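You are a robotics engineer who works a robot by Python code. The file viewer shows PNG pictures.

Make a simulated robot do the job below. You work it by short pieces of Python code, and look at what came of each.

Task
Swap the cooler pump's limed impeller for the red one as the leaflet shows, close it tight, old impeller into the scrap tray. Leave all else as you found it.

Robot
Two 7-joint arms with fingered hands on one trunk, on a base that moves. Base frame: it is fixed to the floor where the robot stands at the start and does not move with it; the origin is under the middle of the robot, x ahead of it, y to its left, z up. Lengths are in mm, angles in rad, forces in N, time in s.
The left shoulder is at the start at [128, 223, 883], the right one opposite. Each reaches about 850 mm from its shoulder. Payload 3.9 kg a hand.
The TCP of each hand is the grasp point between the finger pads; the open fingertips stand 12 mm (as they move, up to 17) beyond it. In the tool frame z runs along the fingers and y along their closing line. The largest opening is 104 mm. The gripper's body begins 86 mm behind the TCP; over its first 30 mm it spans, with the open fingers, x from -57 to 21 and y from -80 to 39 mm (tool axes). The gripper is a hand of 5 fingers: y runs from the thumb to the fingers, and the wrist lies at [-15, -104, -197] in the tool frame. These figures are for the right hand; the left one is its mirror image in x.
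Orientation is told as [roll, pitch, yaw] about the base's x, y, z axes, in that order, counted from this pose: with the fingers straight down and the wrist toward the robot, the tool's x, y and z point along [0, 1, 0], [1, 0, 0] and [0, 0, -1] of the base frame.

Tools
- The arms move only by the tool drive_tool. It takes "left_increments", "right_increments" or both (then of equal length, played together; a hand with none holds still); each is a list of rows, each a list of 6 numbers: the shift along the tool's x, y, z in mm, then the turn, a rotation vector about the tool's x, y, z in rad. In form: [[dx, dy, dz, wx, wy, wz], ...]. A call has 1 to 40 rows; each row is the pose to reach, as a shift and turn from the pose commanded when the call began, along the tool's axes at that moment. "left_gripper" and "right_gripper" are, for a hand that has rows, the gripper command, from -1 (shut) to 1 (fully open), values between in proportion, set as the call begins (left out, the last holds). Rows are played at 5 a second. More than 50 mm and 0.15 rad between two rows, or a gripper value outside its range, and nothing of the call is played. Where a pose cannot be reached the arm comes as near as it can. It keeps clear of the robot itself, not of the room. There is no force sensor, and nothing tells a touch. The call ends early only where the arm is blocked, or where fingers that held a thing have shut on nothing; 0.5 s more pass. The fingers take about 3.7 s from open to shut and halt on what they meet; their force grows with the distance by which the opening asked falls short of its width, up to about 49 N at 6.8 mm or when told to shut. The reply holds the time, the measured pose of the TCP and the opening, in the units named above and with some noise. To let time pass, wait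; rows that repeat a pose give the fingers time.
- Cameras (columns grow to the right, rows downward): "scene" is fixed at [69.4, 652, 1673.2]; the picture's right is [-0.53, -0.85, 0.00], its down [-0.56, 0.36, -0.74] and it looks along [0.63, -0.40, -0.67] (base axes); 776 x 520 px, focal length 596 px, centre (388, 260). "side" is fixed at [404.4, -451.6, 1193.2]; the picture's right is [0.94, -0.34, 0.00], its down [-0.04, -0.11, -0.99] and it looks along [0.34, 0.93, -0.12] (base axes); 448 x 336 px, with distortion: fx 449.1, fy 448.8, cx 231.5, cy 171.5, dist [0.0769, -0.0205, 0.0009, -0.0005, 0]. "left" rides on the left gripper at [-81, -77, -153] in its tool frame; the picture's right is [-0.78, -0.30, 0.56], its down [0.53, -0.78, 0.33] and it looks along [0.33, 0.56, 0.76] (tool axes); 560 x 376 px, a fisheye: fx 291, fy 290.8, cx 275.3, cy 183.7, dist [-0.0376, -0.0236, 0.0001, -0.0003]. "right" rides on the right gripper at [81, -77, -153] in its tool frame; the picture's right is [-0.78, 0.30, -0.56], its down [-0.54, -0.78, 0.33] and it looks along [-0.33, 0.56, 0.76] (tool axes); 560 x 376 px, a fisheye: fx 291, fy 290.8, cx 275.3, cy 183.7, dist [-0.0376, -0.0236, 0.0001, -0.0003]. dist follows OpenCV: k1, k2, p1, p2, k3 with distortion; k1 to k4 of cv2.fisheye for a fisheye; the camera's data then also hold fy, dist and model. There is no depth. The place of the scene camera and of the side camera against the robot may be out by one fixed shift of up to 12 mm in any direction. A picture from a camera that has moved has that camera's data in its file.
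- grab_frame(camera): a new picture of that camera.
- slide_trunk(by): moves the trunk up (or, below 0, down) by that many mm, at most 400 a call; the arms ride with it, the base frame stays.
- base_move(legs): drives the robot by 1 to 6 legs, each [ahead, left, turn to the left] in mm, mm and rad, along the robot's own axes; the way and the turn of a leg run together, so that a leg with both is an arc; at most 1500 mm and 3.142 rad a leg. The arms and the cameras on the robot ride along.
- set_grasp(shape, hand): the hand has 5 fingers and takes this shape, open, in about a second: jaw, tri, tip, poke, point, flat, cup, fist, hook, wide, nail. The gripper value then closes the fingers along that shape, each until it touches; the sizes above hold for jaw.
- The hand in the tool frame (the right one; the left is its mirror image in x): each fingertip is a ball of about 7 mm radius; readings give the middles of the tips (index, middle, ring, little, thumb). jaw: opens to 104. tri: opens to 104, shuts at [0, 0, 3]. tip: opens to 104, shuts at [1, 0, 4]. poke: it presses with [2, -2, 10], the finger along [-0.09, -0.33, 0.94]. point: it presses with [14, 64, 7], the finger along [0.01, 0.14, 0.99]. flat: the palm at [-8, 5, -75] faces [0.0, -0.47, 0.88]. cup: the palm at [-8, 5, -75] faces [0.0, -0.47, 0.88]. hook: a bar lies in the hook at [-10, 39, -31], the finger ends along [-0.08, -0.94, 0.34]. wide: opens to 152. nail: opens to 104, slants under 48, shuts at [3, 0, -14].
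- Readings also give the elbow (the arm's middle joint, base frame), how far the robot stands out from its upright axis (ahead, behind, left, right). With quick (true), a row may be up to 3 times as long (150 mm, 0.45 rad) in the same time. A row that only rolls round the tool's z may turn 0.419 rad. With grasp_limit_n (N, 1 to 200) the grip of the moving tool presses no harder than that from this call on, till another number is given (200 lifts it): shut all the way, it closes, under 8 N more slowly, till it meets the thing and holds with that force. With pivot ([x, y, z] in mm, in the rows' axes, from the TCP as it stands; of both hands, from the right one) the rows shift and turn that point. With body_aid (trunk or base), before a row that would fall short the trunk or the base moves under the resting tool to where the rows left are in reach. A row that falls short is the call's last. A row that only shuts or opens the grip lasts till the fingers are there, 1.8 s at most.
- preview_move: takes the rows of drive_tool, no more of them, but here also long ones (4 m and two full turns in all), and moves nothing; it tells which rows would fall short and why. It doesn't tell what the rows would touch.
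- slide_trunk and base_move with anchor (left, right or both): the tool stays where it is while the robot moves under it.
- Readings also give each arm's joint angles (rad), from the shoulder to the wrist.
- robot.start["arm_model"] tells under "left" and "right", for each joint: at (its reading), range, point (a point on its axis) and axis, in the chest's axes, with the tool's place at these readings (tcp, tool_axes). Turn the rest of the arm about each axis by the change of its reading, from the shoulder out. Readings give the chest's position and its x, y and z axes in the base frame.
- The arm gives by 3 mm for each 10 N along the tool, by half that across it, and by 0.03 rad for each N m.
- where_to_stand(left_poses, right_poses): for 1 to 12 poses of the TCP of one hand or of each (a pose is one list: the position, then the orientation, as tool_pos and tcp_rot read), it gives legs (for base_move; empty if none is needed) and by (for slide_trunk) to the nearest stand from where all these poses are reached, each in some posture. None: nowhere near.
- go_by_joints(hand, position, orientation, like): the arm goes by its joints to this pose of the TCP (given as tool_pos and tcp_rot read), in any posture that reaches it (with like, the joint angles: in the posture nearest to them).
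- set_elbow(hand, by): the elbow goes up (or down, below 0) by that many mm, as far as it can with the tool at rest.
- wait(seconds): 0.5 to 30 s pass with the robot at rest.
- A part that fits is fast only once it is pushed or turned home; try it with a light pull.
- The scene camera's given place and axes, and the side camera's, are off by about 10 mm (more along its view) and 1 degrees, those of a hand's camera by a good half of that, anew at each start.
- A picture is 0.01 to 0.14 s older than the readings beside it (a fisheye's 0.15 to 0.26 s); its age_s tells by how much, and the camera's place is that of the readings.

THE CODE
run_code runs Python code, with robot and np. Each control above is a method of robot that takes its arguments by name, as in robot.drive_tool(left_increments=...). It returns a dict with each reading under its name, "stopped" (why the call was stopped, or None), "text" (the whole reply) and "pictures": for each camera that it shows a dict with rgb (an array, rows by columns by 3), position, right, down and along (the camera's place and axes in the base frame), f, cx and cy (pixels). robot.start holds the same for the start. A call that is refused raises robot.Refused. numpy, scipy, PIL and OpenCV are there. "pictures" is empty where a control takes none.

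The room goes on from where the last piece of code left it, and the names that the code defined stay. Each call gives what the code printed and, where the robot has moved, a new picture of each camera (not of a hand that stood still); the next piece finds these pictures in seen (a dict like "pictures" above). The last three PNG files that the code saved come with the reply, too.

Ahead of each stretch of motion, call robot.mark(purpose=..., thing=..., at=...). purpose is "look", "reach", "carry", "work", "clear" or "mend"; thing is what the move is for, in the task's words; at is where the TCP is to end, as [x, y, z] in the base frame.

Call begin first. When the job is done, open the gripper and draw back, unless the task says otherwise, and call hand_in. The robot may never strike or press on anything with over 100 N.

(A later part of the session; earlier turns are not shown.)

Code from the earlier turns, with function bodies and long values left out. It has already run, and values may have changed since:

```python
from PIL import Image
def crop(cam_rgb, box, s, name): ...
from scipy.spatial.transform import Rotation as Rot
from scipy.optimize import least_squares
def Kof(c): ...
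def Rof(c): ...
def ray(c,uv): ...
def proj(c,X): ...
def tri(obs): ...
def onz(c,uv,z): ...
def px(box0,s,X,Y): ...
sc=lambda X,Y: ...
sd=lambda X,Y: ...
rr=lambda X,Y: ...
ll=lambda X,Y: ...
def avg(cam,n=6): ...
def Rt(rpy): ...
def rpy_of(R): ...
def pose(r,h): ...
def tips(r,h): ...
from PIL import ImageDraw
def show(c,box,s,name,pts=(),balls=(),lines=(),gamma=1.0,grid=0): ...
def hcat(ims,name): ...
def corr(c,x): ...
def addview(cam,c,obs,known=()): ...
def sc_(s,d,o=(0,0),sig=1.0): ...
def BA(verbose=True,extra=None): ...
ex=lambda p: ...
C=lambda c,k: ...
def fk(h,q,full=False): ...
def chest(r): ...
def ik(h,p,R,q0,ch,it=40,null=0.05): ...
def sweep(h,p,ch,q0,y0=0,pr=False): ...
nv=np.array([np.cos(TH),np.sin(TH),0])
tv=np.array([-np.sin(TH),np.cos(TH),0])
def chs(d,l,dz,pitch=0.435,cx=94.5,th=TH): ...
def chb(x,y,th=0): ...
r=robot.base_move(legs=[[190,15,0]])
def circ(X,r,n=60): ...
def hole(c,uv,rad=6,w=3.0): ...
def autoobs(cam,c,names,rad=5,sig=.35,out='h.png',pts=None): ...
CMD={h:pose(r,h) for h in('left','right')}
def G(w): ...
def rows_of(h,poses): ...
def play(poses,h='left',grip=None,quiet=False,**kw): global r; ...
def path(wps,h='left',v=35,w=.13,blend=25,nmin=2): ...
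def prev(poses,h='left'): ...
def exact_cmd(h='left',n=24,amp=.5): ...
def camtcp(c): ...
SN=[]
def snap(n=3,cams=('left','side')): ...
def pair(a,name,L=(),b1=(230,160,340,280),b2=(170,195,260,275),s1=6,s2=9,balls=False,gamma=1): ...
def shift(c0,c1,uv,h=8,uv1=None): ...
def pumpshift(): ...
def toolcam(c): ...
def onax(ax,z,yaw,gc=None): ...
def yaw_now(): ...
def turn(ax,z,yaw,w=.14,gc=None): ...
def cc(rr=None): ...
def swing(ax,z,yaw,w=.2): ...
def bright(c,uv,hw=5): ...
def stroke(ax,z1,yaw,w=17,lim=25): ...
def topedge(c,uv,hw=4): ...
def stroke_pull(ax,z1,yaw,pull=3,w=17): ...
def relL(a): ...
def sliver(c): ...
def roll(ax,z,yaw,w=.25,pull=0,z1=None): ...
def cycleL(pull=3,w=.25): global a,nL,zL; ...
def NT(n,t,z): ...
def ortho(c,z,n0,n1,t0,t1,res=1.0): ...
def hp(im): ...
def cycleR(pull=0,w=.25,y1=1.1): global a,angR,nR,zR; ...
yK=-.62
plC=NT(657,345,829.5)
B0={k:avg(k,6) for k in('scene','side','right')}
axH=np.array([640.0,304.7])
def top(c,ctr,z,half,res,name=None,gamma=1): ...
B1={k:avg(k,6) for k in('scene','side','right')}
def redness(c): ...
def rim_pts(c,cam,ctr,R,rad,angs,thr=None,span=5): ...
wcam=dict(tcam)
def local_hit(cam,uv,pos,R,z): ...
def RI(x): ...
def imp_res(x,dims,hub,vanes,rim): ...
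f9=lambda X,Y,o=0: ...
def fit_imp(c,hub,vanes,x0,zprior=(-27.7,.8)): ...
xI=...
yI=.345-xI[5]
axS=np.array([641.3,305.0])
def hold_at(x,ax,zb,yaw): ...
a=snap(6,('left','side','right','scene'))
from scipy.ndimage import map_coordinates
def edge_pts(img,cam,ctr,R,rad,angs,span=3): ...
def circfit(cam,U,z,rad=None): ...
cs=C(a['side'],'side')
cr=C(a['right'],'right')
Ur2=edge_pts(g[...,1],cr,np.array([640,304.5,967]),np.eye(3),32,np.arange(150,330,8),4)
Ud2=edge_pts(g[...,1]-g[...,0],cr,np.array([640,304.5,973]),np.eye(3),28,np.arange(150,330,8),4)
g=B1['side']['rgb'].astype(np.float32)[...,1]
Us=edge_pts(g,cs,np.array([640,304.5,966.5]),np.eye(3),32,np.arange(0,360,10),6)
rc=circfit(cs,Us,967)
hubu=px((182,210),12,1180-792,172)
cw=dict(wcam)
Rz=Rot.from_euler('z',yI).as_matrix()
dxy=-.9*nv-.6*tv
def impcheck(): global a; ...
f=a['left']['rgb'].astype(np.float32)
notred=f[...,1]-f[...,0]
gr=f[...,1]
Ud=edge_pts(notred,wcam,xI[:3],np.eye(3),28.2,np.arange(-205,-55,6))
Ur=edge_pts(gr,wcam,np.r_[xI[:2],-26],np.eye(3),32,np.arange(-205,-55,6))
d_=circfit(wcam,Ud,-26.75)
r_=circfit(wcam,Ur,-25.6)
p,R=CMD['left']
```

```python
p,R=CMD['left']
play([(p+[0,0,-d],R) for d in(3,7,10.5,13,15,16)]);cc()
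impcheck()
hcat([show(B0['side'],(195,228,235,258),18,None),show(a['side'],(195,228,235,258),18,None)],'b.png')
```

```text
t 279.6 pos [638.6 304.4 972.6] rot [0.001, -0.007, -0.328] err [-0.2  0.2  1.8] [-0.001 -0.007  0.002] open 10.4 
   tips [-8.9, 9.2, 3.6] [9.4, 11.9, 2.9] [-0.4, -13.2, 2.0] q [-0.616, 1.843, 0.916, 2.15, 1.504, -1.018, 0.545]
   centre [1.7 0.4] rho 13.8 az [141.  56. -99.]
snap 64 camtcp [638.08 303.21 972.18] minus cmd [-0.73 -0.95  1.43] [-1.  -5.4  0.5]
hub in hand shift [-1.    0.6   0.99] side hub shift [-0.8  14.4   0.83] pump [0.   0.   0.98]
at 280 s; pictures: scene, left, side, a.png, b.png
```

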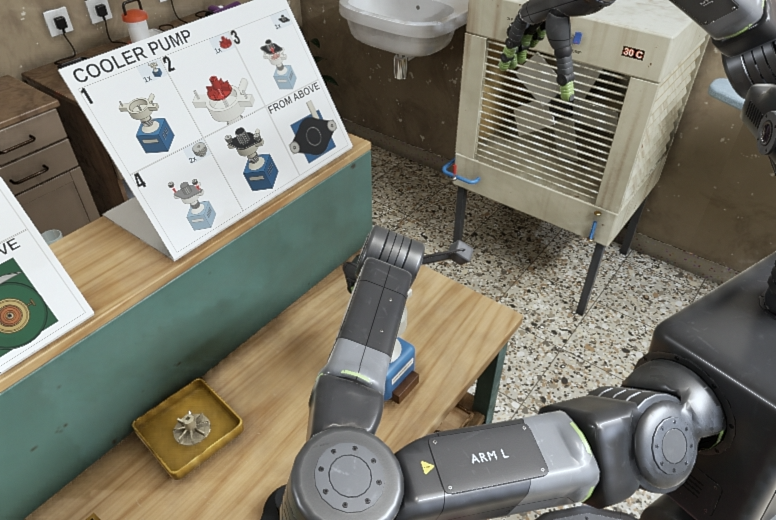

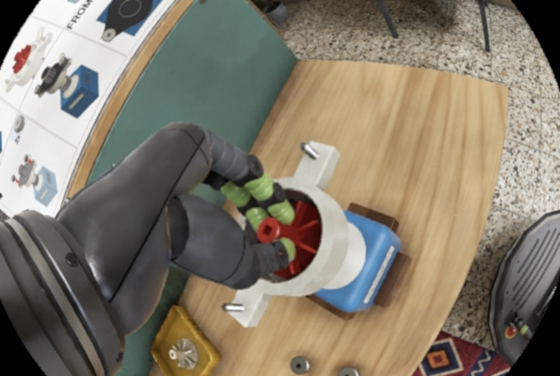

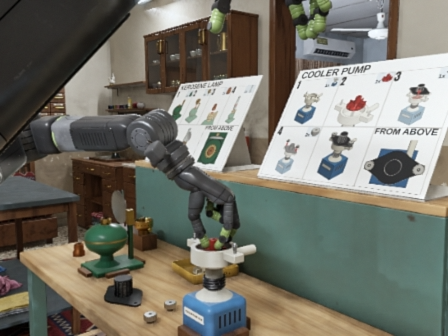

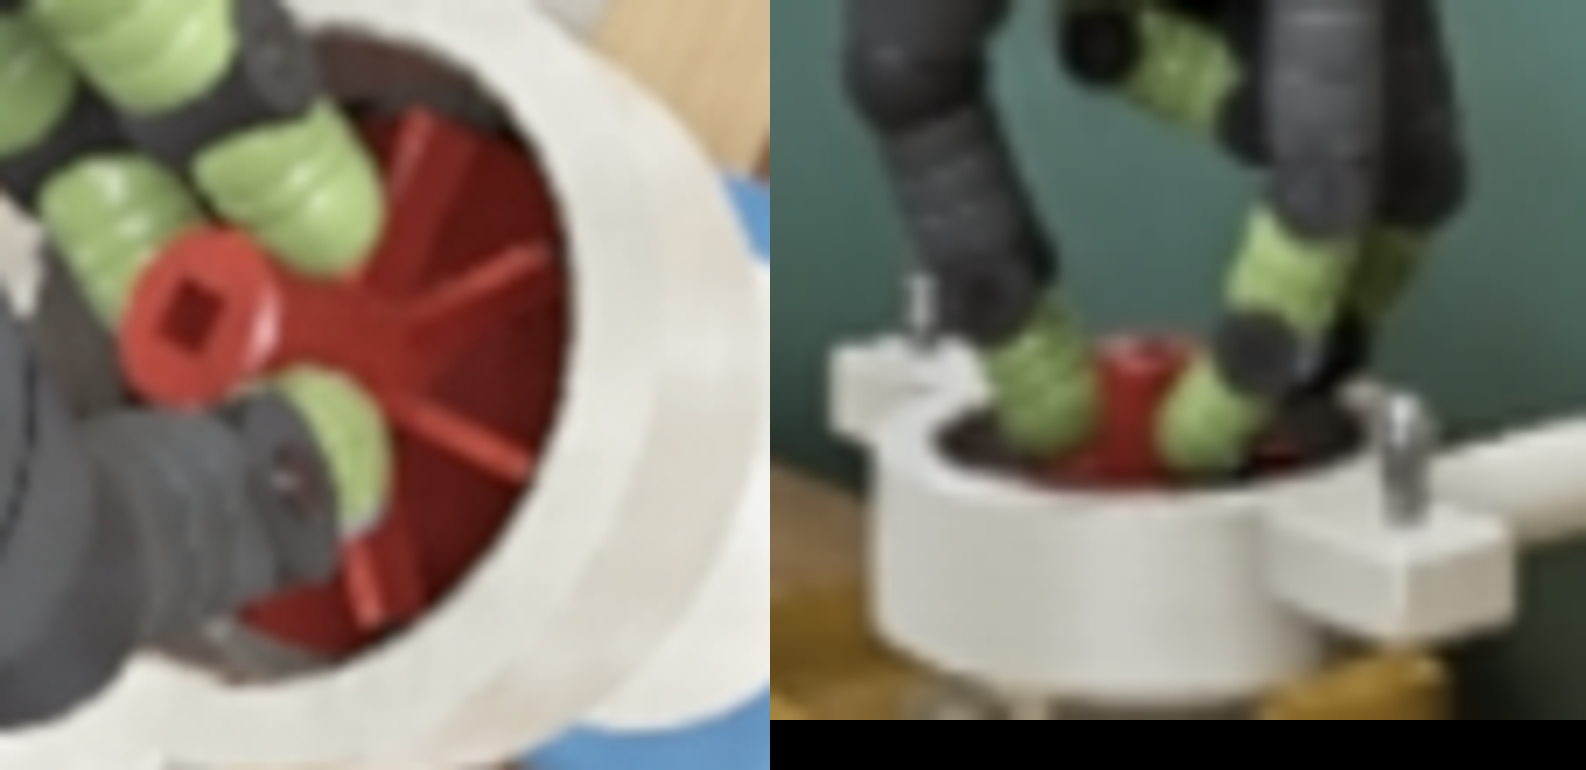

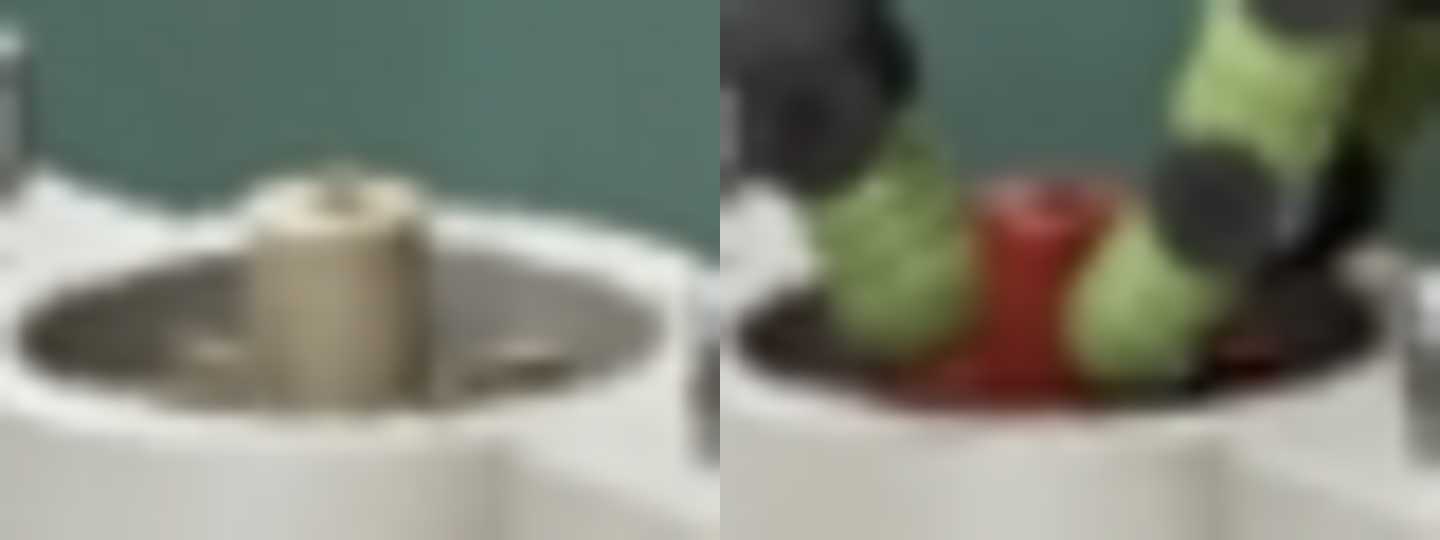

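```python
p,R=CMD['left']
play([(p+[.3,0,-d],R) for d in(1.5,3)]);cc();impcheck()
robot.mark(purpose='clear',thing='red impeller',at=[639,304,1005])
play([CMD['left']]+[(np.r_[p[:2],z],R) for z in(976,988,1002)],grip=G(22))
a=snap(5,('left','side','right'))
hcat([show(B0['side'],(195,228,235,258),18,None),show(a['side'],(195,228,235,258),18,None)],'b.png')
hcat([top(C(SN[53]['left'],'left'),axH,960,50,.15),top(C(a['left'],'left'),axH,960,50,.15)],'c.png')
```

```text
t 280.4 pos [639.  304.4 972.2] rot [0.002, -0.009, -0.327] err [-0.1  0.2  4.4] [-0.001 -0.009  0.003] open 10.4 
   tips [-8.9, 9.2, 3.6] [7.9, 11.9, 2.8] [0.4, -13.3, 3.3] q [-0.62, 1.843, 0.913, 2.149, 1.501, -1.012, 0.545]
   centre [1.2 0.2] rho 13.5 az [138.  60. -93.]
snap 65 camtcp [638.52 303.21 971.83] minus cmd [-0.58 -0.95  4.08] [-1.6 -7.3  1.4]
hub in hand shift [-1.4   0.3   0.99] side hub shift [-0.5 14.2  0.8] pump [0.   0.   0.98]
t 282.5 pos [ 637.7  304.3 1003.4] rot [0.0, -0.003, -0.329] err [-1.1  0.1  1.4] [-0.001 -0.003  0.001] open 23.3 
   tips [-8.9, 18.4, 4.3] [8.6, 18.0, 4.2] [-0.1, -19.0, 3.1] q [-0.557, 1.862, 0.941, 2.119, 1.59, -1.077, 0.511]
snap 66 camtcp [ 637.45  303.69 1001.57] minus cmd [-1.35 -0.47 -0.43] [-0.  -3.8 -0.1]
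at 283 s; pictures: scene, left, side, a.png, b.png, c.png
```

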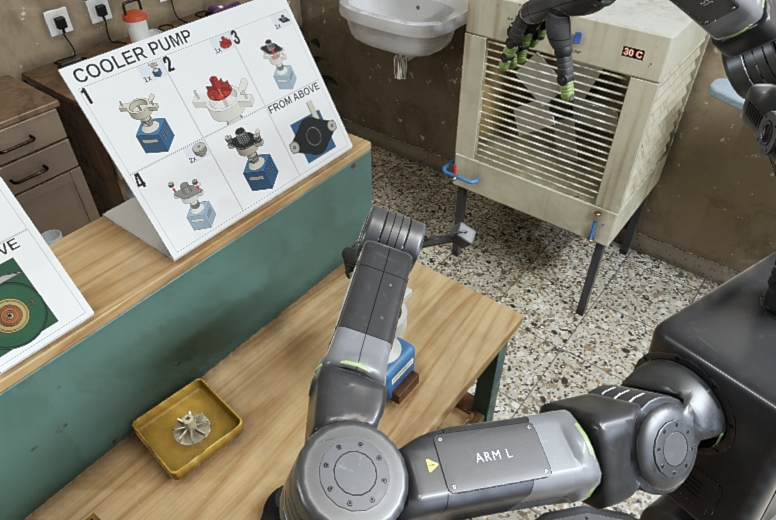

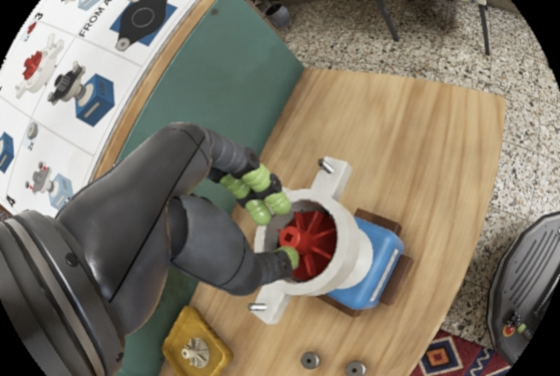

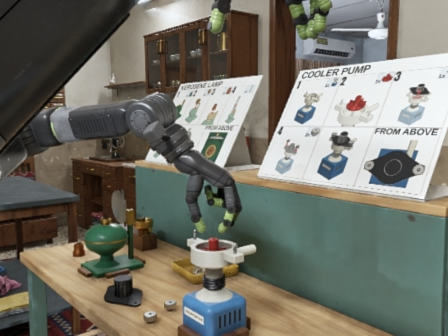

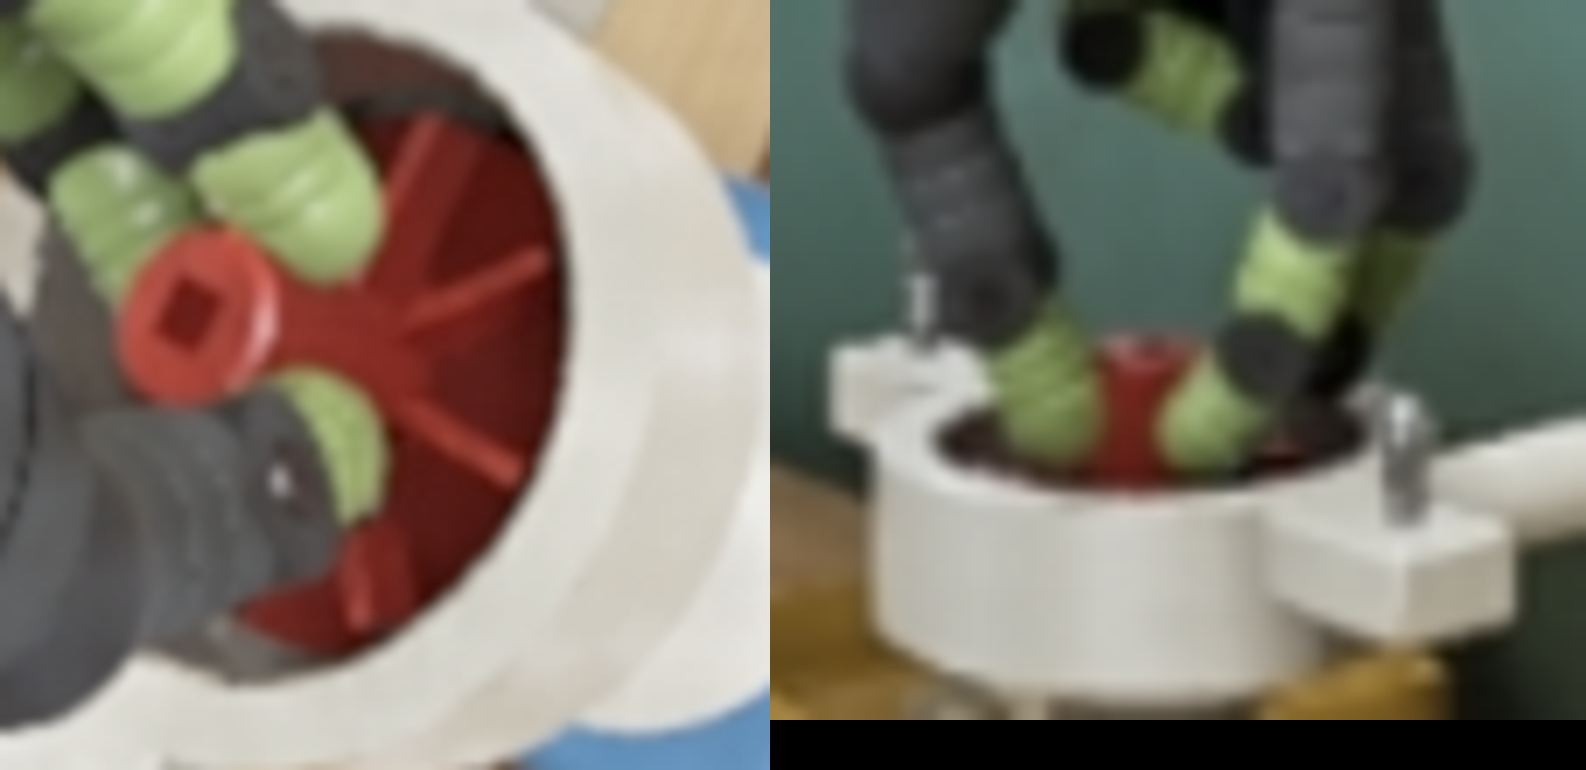

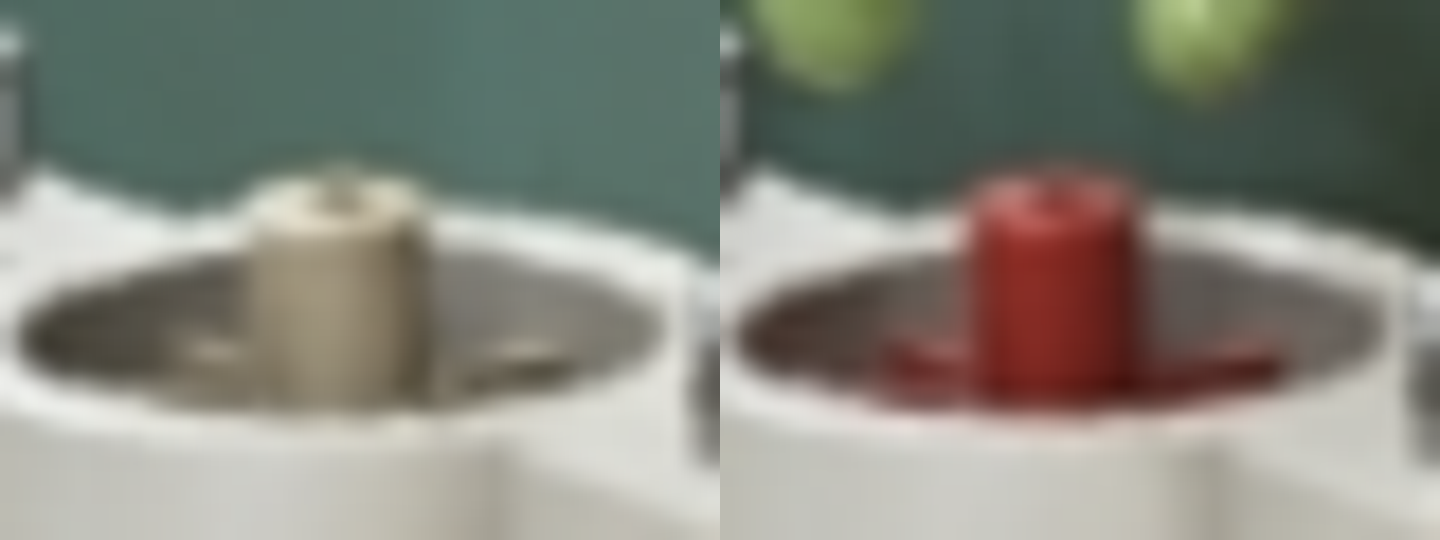

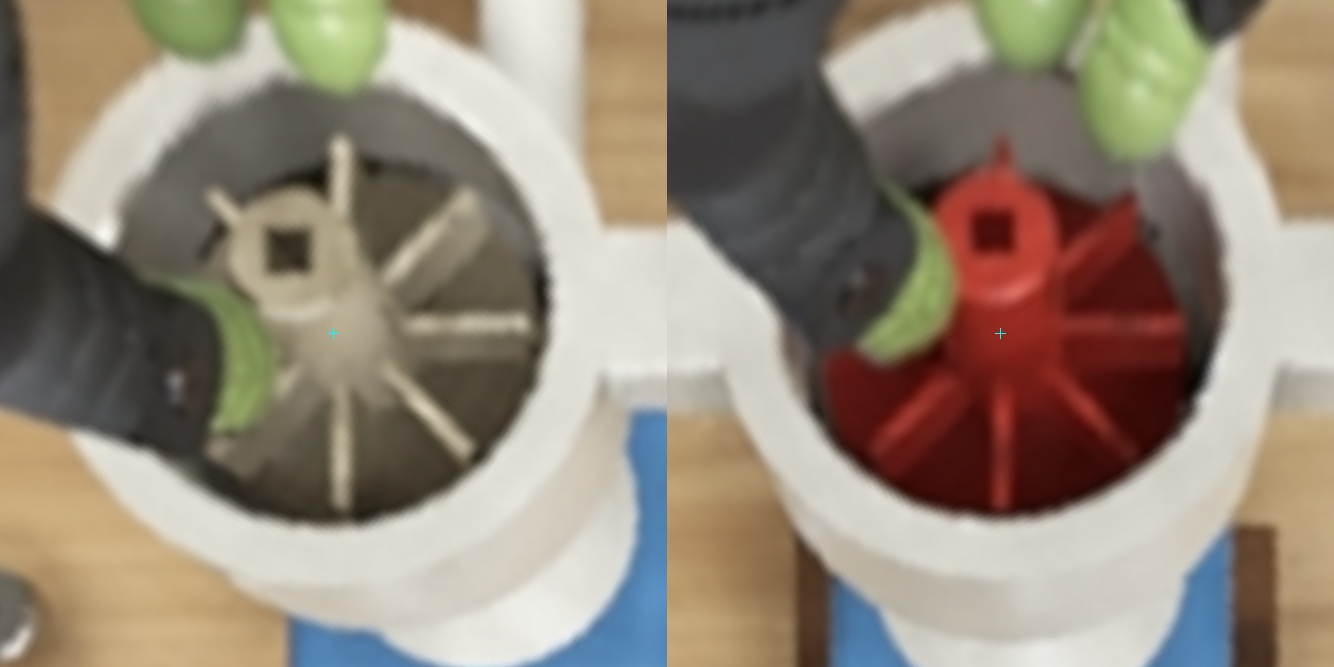

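```python
gC=plC+Rt([0,0,yK])@[1.0,0,0];gC[2]=830.3
robot.mark(purpose='reach',thing='pump cover',at=list(map(float,gC)))
ps=path([(NT(700,110,1020),-.38),(NT(665,300,985),-.6),(gC+[0,0,60],yK),(gC+[0,0,14],yK)],v=36,blend=45)+[(gC+[0,0,d],Rt([0,0,yK])) for d in(5,0)]
print(np.array([[p@nv,p@tv,p[2]] for p,_ in ps]).round())
play(ps,grip=G(49))
a=snap();pair(a,'a.png',b1=(215,135,375,345),s1=4,b2=(85,255,165,325),s2=10)
play([CMD['left']],grip=G(28),grasp_limit_n=20);cc()
a=snap(4);pair(a,'b.png',b1=(215,135,375,345),s1=4,b2=(85,255,165,325),s2=10)
```

```text
[[ 703.   84. 1007.]
 [ 701.  102. 1014.]
 [ 695.  136. 1015.]
 [ 688.  173. 1008.]
 [ 682.  207. 1002.]
 [ 676.  241.  996.]
 [ 670.  274.  988.]
 [ 665.  300.  971.]
 [ 662.  319.  945.]
 [ 659.  336.  909.]
 [ 658.  345.  877.]
 [ 658.  346.  857.]
 [ 658.  346.  844.]
 [ 658.  346.  835.]
 [ 658.  346.  830.]]
t 286.1 pos [502.7 546.9 830.9] rot [-0.001, -0.002, -0.619] err [-1.7  1.2  0.6] [-0.002 -0.001  0.001] open 47.4 
   tips [-9.2, 30.9, 3.2] [9.6, 32.4, 3.6] [-0.2, -31.6, 3.4] q [-0.504, 0.998, 0.934, 1.775, 1.644, -1.438, -0.85]
snap 67 camtcp [502.63 545.53 830.84] minus cmd [-1.74 -0.14  0.54] [-1.3  1.3  0.3]
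t 288.3 pos [503.7 546.3 830.9] rot [-0.001, -0.002, -0.619] err [-0.7  0.6  0.6] [-0.002 -0.001  0.001] open 30.6 
   tips [-8.8, 21.0, 3.8] [8.7, 21.7, 2.9] [0.3, -24.0, 2.9] q [-0.501, 1.002, 0.927, 1.772, 1.644, -1.435, -0.85]
   centre [ 0.8 -0.5] rho 23.5 az [114.  70. -91.]
snap 68 camtcp [502.11 545.61 830.14] minus cmd [-2.27 -0.06 -0.16] [-2.4  0.2 -0.9]
at 288 s; pictures: scene, left, side, a.png, b.png
```

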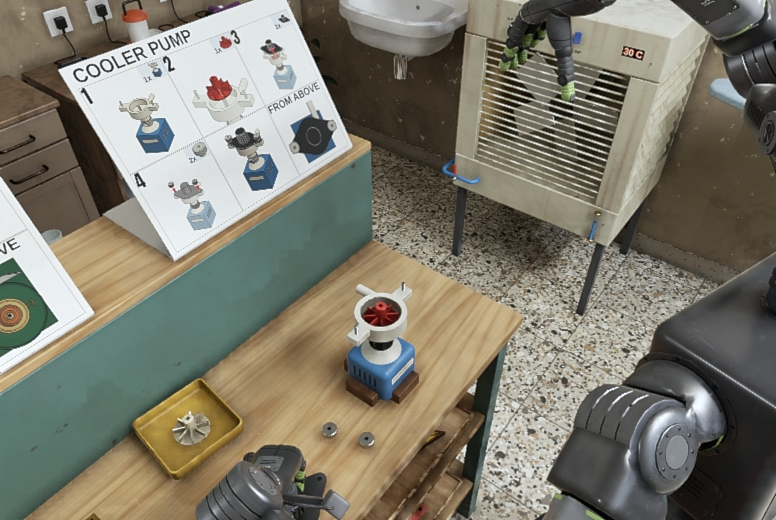

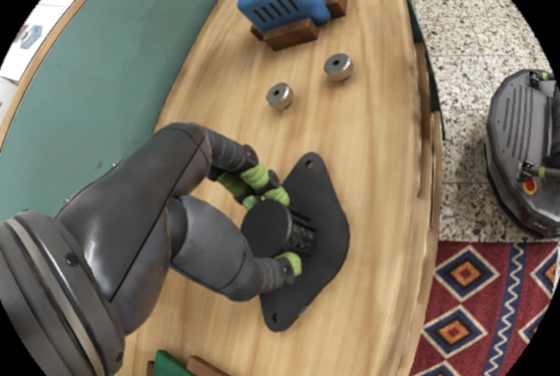

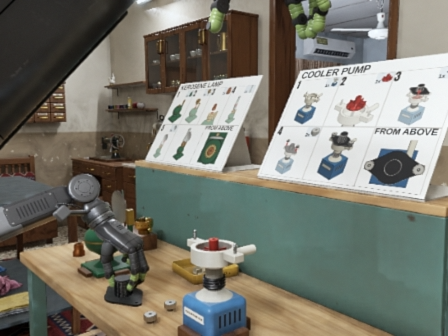

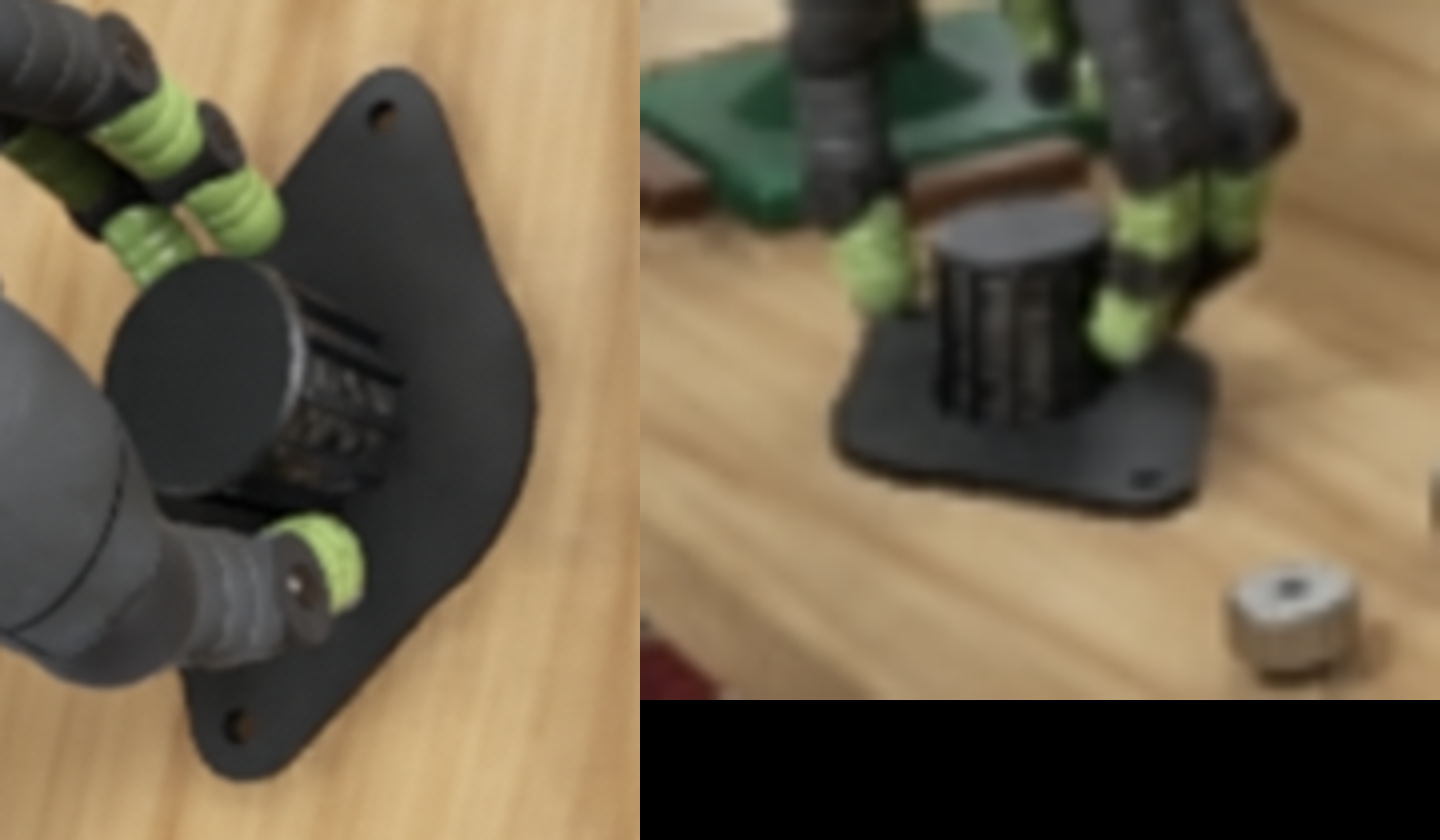

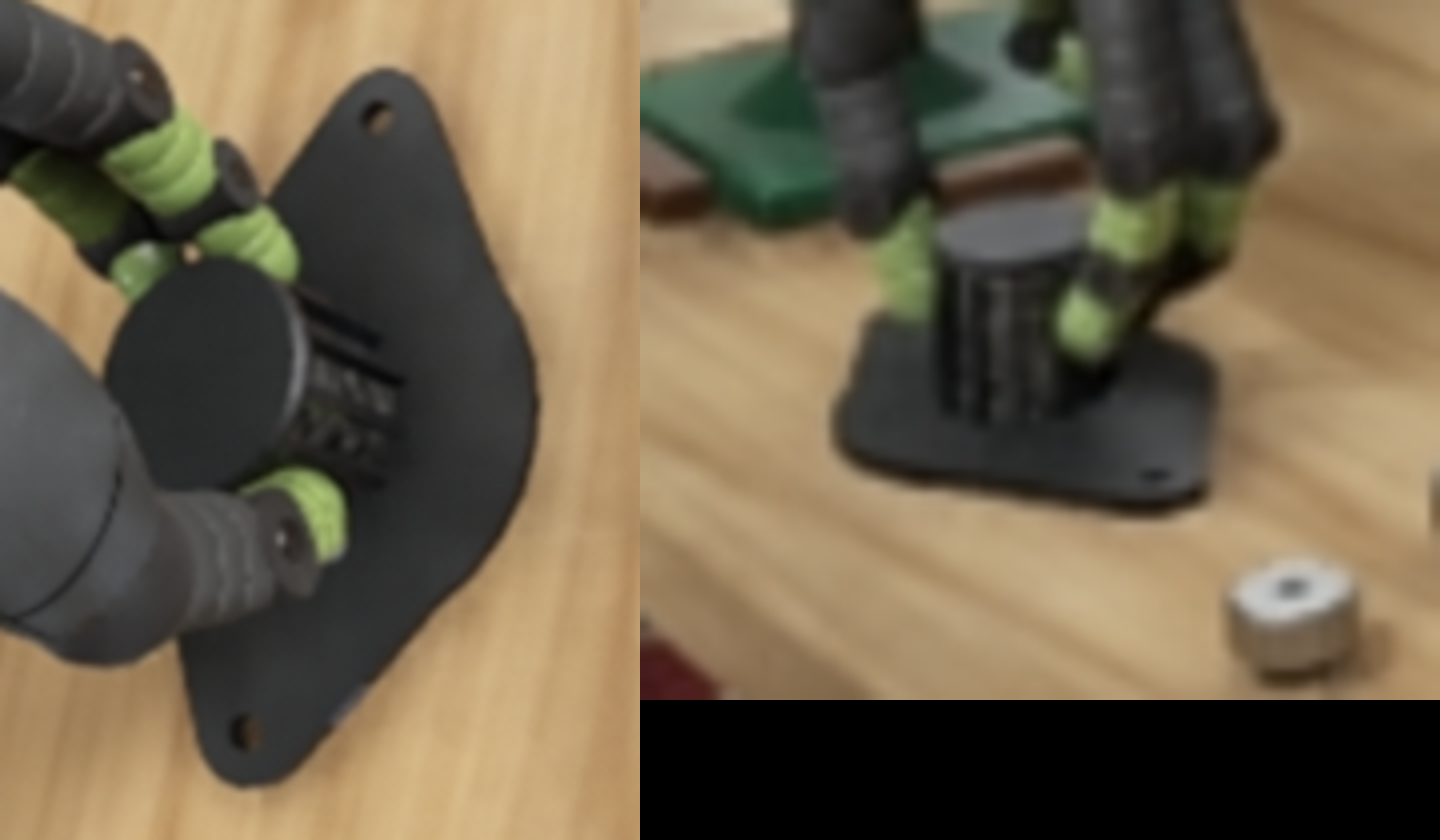

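```python
f4=lambda X,Y:px((215,135),4,X,Y)
def holes(uR,uL,z=-26.5):
    a_,b_=onz(wcam,f4(*uR),z),onz(wcam,f4(*uL),z);d=b_-a_;return (a_+b_)/2,np.arctan2(d[1],d[0])-np.pi/2,np.linalg.norm(d)
print(holes((376,127),(246,738)));m,an,l=holes((377,116),(245,732));print(m,an,l)
yC=.343-an;axC=np.array([640.0,304.0])
hov=hold_at(m,axC,971+23,yC);print(hov[0],yC)
robot.mark(purpose='carry',thing='pump cover',at=[float(hov[0][0]),float(hov[0][1]),997.])
p,R=CMD['left']
ps=path([(p+[0,0,80],yK),(NT(672,275,1035),yC),(hov[0]+[0,0,22]+10*tv,yC),hov],v=33,blend=45)
print(np.array([[p@nv,p@tv,p[2]] for p,_ in ps]).round())
play(ps);cc()
a=snap(6,('left','side','right'));pair(a,'a.png',b1=(215,135,375,345),s1=4)
hcat([show(a['right'],(15,155,105,225),8,None,gamma=.7),show(B1['right'],(15,155,105,225),8,None)],'b.png')
```

```text
(array([  0.669,   2.097, -26.5  ]), np.float64(0.9638446918962269), np.float64(118.91929133926718))
[  2.283   1.437 -26.5  ] 0.9617268557926568 120.21758883571555
[ 637.307  304.154 1020.5  ] -0.6187268557926568
[[ 658.  346.  841.]
 [ 658.  346.  863.]
 [ 658.  344.  893.]
 [ 660.  336.  922.]
 [ 662.  323.  951.]
 [ 666.  307.  978.]
 [ 669.  291. 1005.]
 [ 672.  272. 1024.]
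 [ 677.  246. 1035.]
 [ 681.  216. 1037.]
 [ 686.  185. 1039.]
 [ 691.  154. 1040.]
 [ 696.  121. 1041.]
 [ 701.   87. 1038.]
 [ 702.   78. 1030.]
 [ 702.   74. 1020.]]
t 292.0 pos [ 636.5  302.6 1020.9] rot [-0.002, -0.002, -0.619] err [-0.8 -1.6  0.4] [-0.003 -0.    -0.   ] open 30.4 
   tips [-8.8, 21.0, 3.8] [8.7, 21.7, 2.9] [0.1, -25.0, 3.3] q [-0.59, 1.866, 1.005, 2.0, 1.852, -1.075, 0.066]
   centre [ 0.8 -1. ] rho 24.0 az [114.  71. -92.]
snap 69 camtcp [ 637.27  301.48 1021.01] minus cmd [-0.04 -2.67  0.51] [-2.3  0.4 -0.8]
at 292 s; pictures: scene, left, side, a.png, b.png
```

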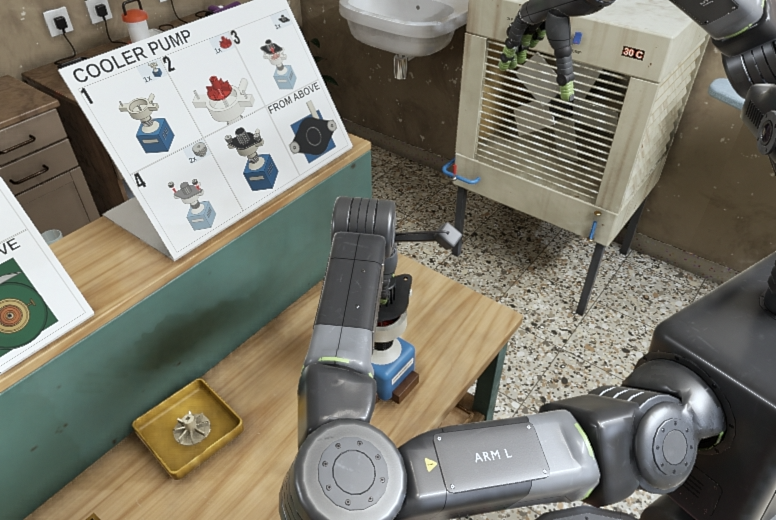

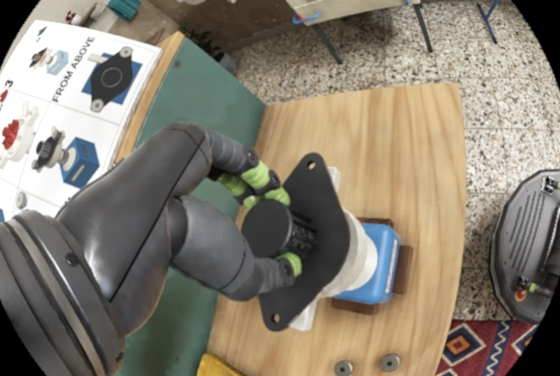

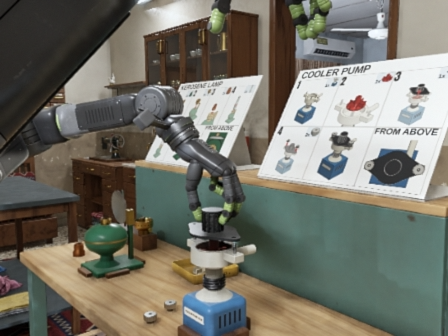

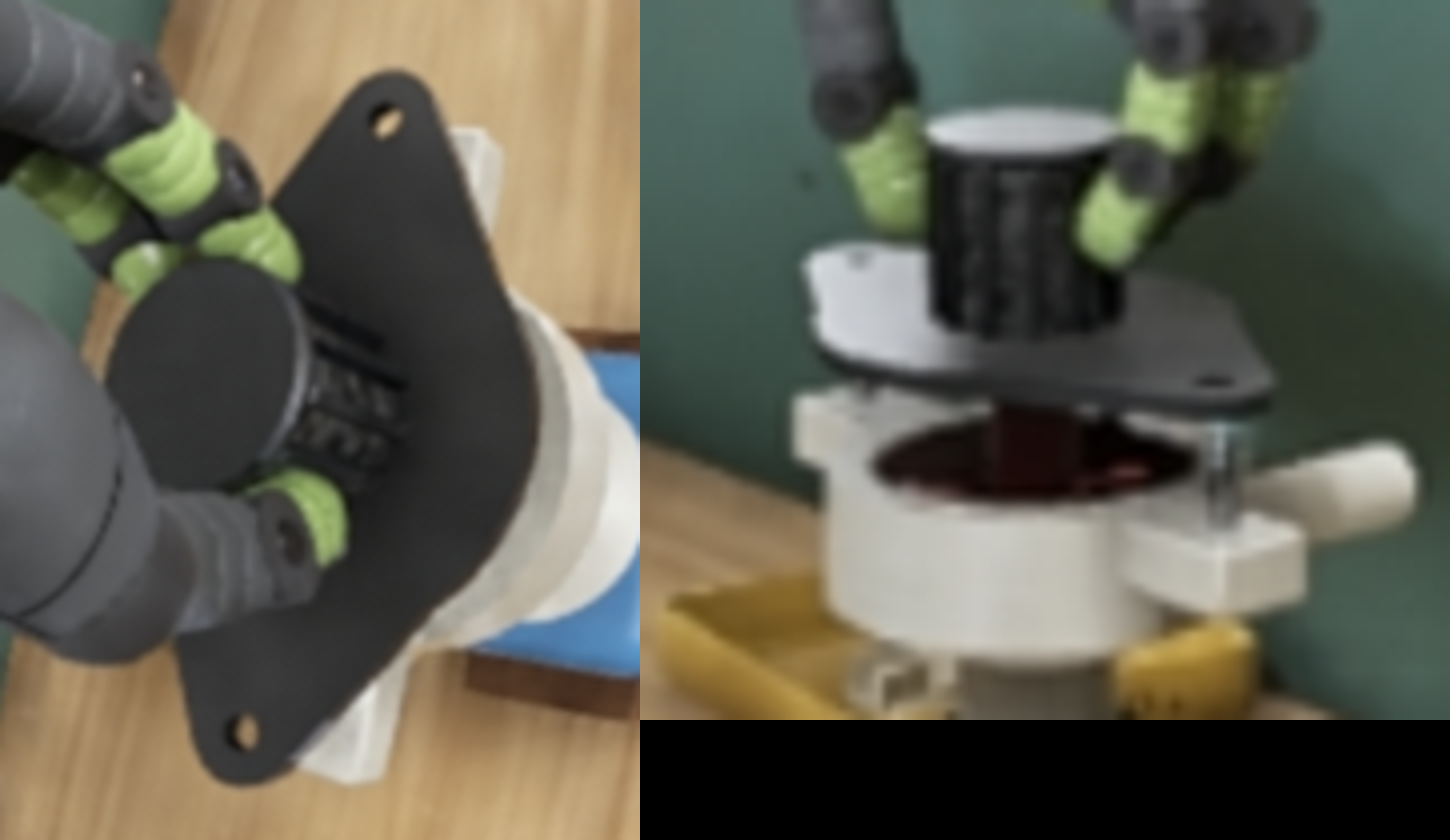

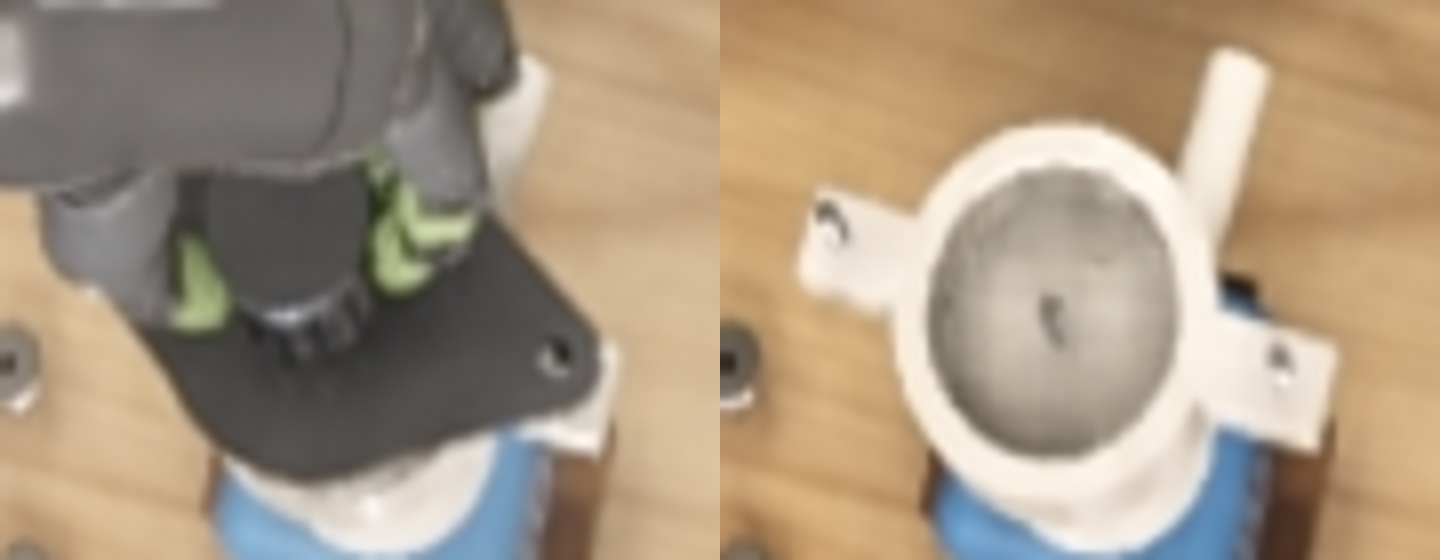

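```python
def wc(c,p,yaw):
    cw=dict(wcam);Rz=Rot.from_euler('z',yaw).as_matrix();cw['position']=Rz@wcam['position']+p;cw['right'],cw['down'],cw['along']=(Rz@Rof(wcam)).T;cw['rgb']=c['rgb'];return cw
def strip(c,z): 
    im=Image.fromarray(ortho(c,z,685,722,-6,154,.1));d=ImageDraw.Draw(im)
    for n in range(690,722,10): d.line([0,(722-n)*10,12,(722-n)*10],fill=(255,0,0))
    return im
c66=C(SN[66]['left'],'left');c69=C(a['left'],'left')
ims=[strip(c66,967),strip(c66,984.5),strip(c69,967),strip(c69,994.5)]
o=Image.new('RGB',(1600,370*4))
for i,im in enumerate(ims): o.paste(im,(0,370*i))
o.save('a.png')
cs=C(a['side'],'side');cr=C(a['right'],'right')
s9=lambda X,Y,o=640:px((170,195),9,X-o,Y)
nt=lambda X:np.array([X@nv,X@tv,X[2]]).round(2)
for nm,ul,us,ur in(('R',(386,121),(1214,381),(554,357)),('L',(241,731),(858,259),None)):
    ob=[(c69,f4(*ul)),(cs,s9(*us))];X,e=tri(ob);print(nm,nt(X),e)
    if ur: print('  right cam',nt(onz(cr,px((15,155),8,*ur),X[2])),'stud',nt(onz(C(B1['right'],'right'),px((15,155),8,1280-720,356),984.5)))
hcat([show(SN[66]['side'],(182,215,245,260),12,None),show(a['side'],(182,215,245,260),12,None)],'b.png')
```

```text
R [700.9   11.44 995.44] [0.238 0.238]
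  right cam [700.95  11.97 995.44] stud [704.86  12.74 984.5 ]
L [702.35 129.71 997.02] [0.594 0.594]
at 292 s; pictures: a.png, b.png
```

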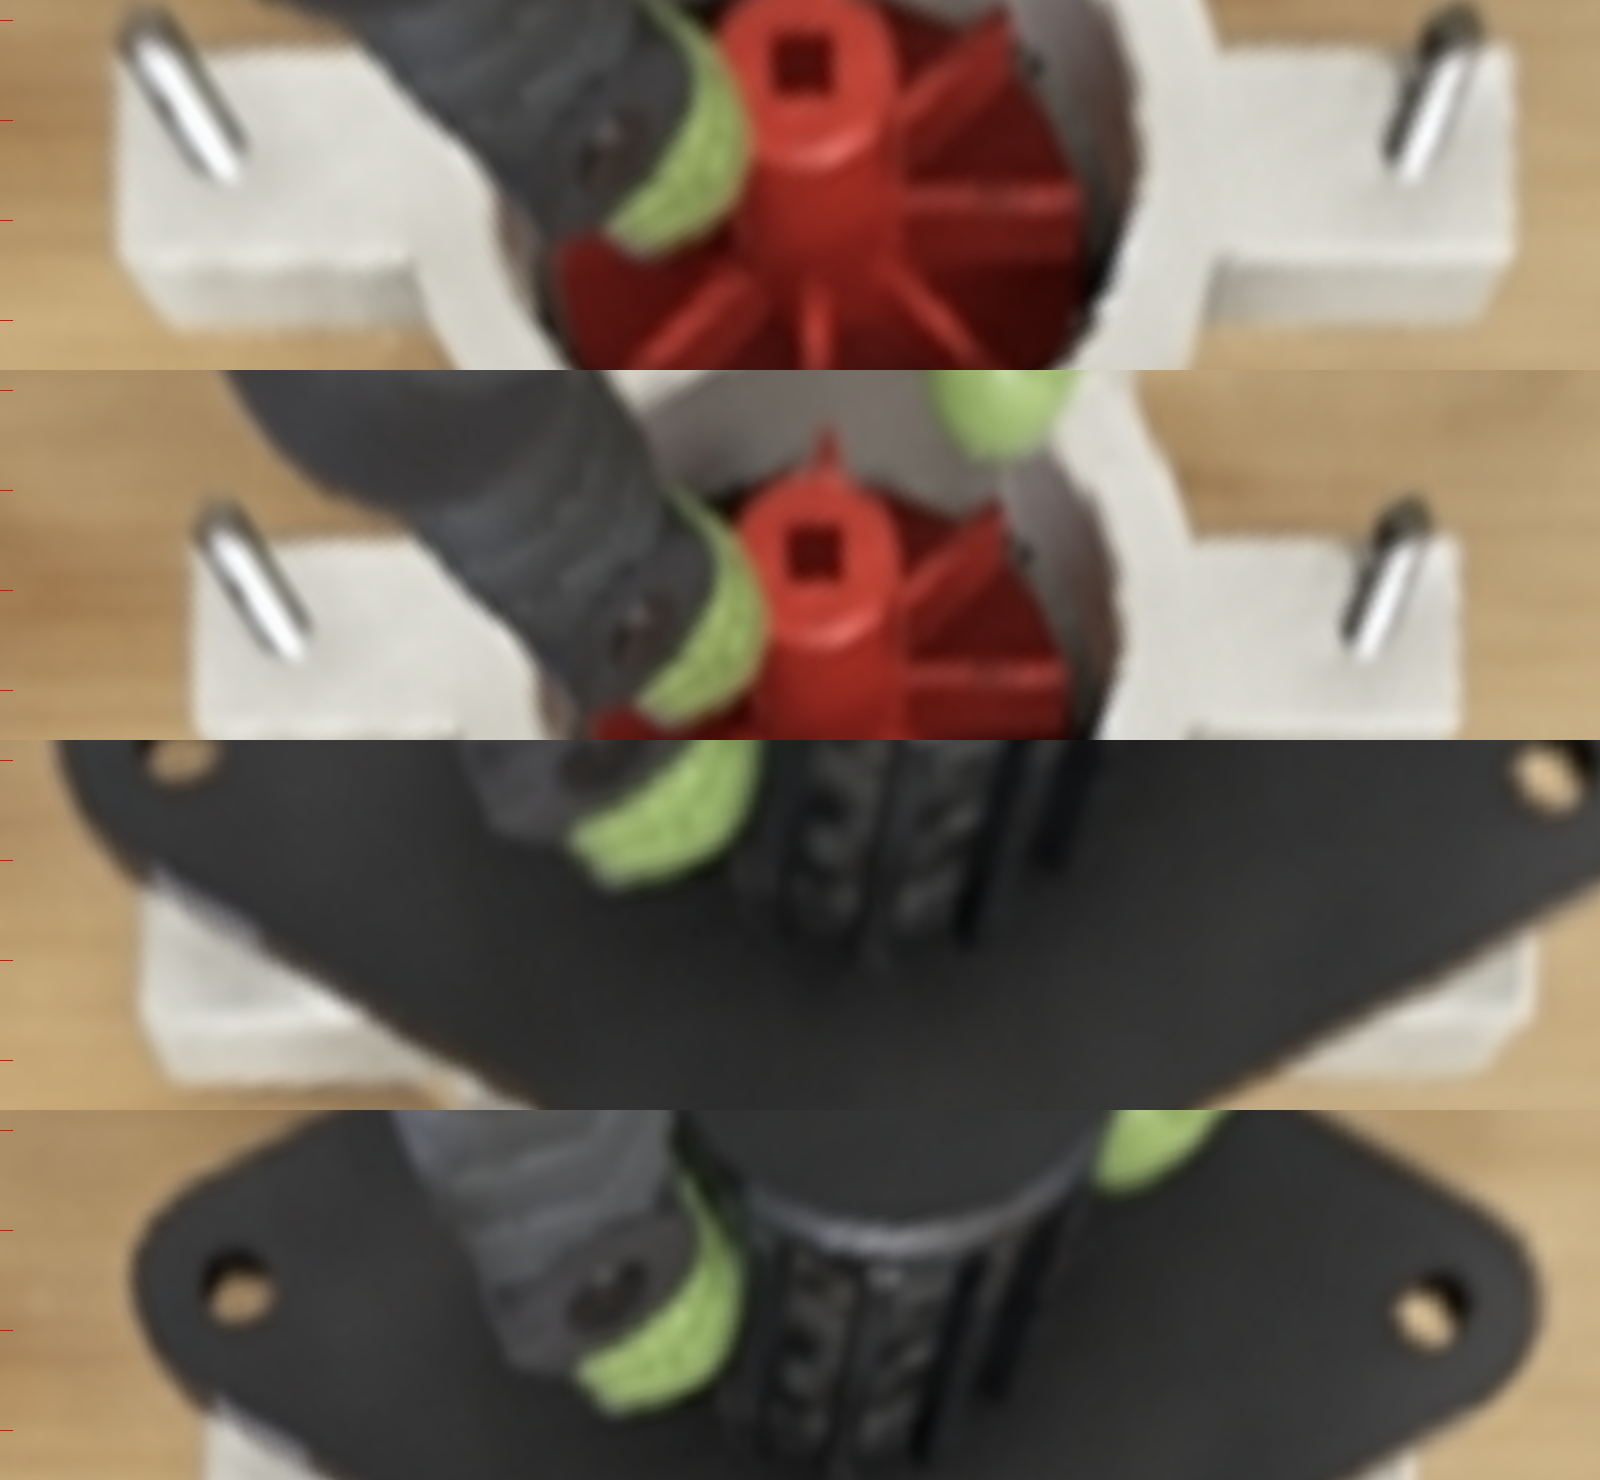

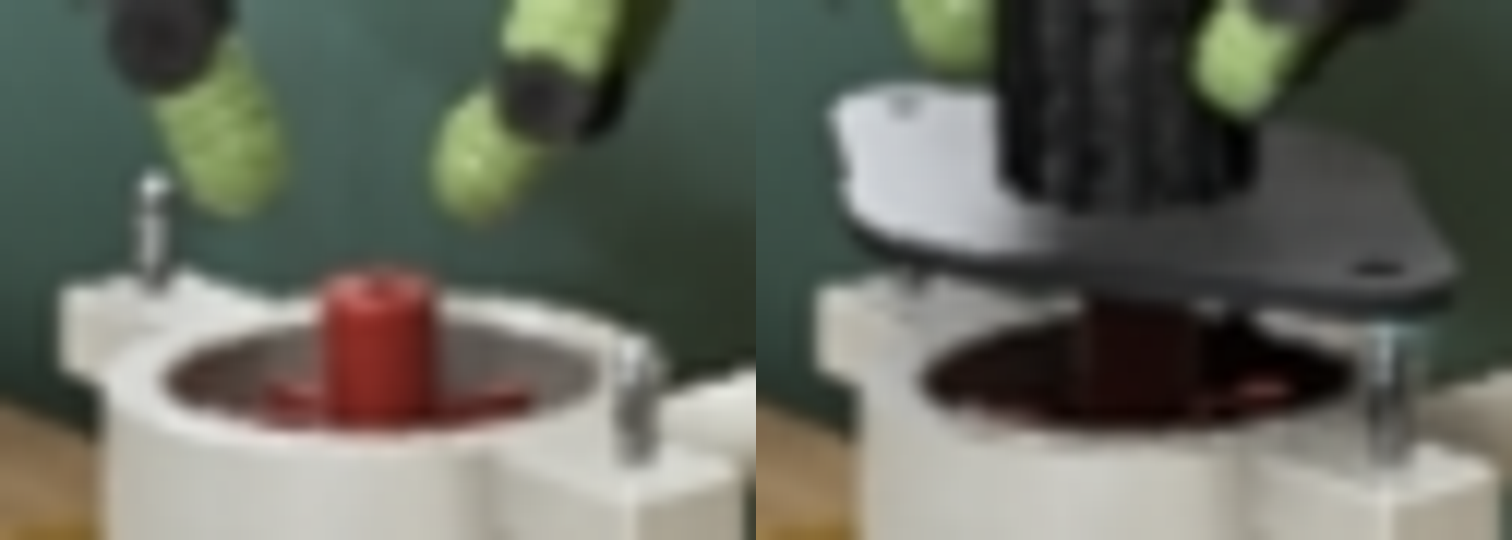

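```python
p,R=CMD['left'];R2=Rt([0,0,yC+.012])
play([(p+2.0*nv+[0,0,-d],R2) for d in(1.5,3.5,5.5)]);cc()
def covcheck():
    global a
    a=snap(6,('left','side','right'));c=C(a['left'],'left');zt=CMD['left'][0][2]
    ims=[strip(c,967),strip(c,zt-24.8)]
    o=Image.new('RGB',(1600,740))
    for i,im in enumerate(ims): o.paste(im,(0,370*i))
    o.save('a.png')
    hcat([show(a['right'],(40,170,105,225),10,None,gamma=.7),show(a['side'],(182,215,245,260),12,None)],'b.png')
    print('in hand',shift(SN[69]['left'],a['left'],(311,165),7),shift(SN[69]['left'],a['left'],(275,317),7),shift(SN[69]['left'],a['left'],(295,225),12))
covcheck()
```

```text
t 294.0 pos [ 639.3  304.9 1015.8] rot [-0.002, 0.001, -0.607] err [0.1 0.1 0.8] [-0.001  0.002 -0.   ] open 30.6 
   tips [-8.8, 21.0, 3.8] [8.7, 21.7, 2.9] [0.1, -25.0, 3.3] q [-0.595, 1.861, 0.995, 2.007, 1.831, -1.065, 0.08]
   centre [ 0.8 -1. ] rho 24.0 az [114.  71. -92.]
snap 70 camtcp [ 638.1   304.6  1014.57] minus cmd [-1.09 -0.23 -0.43] [-0.2  0.2  0.7]
in hand [ 2.6  -2.4   0.64] [-0.2   0.4   0.82] [-0.4  -0.4   0.86]
at 294 s; pictures: scene, left, side, a.png, b.png
```

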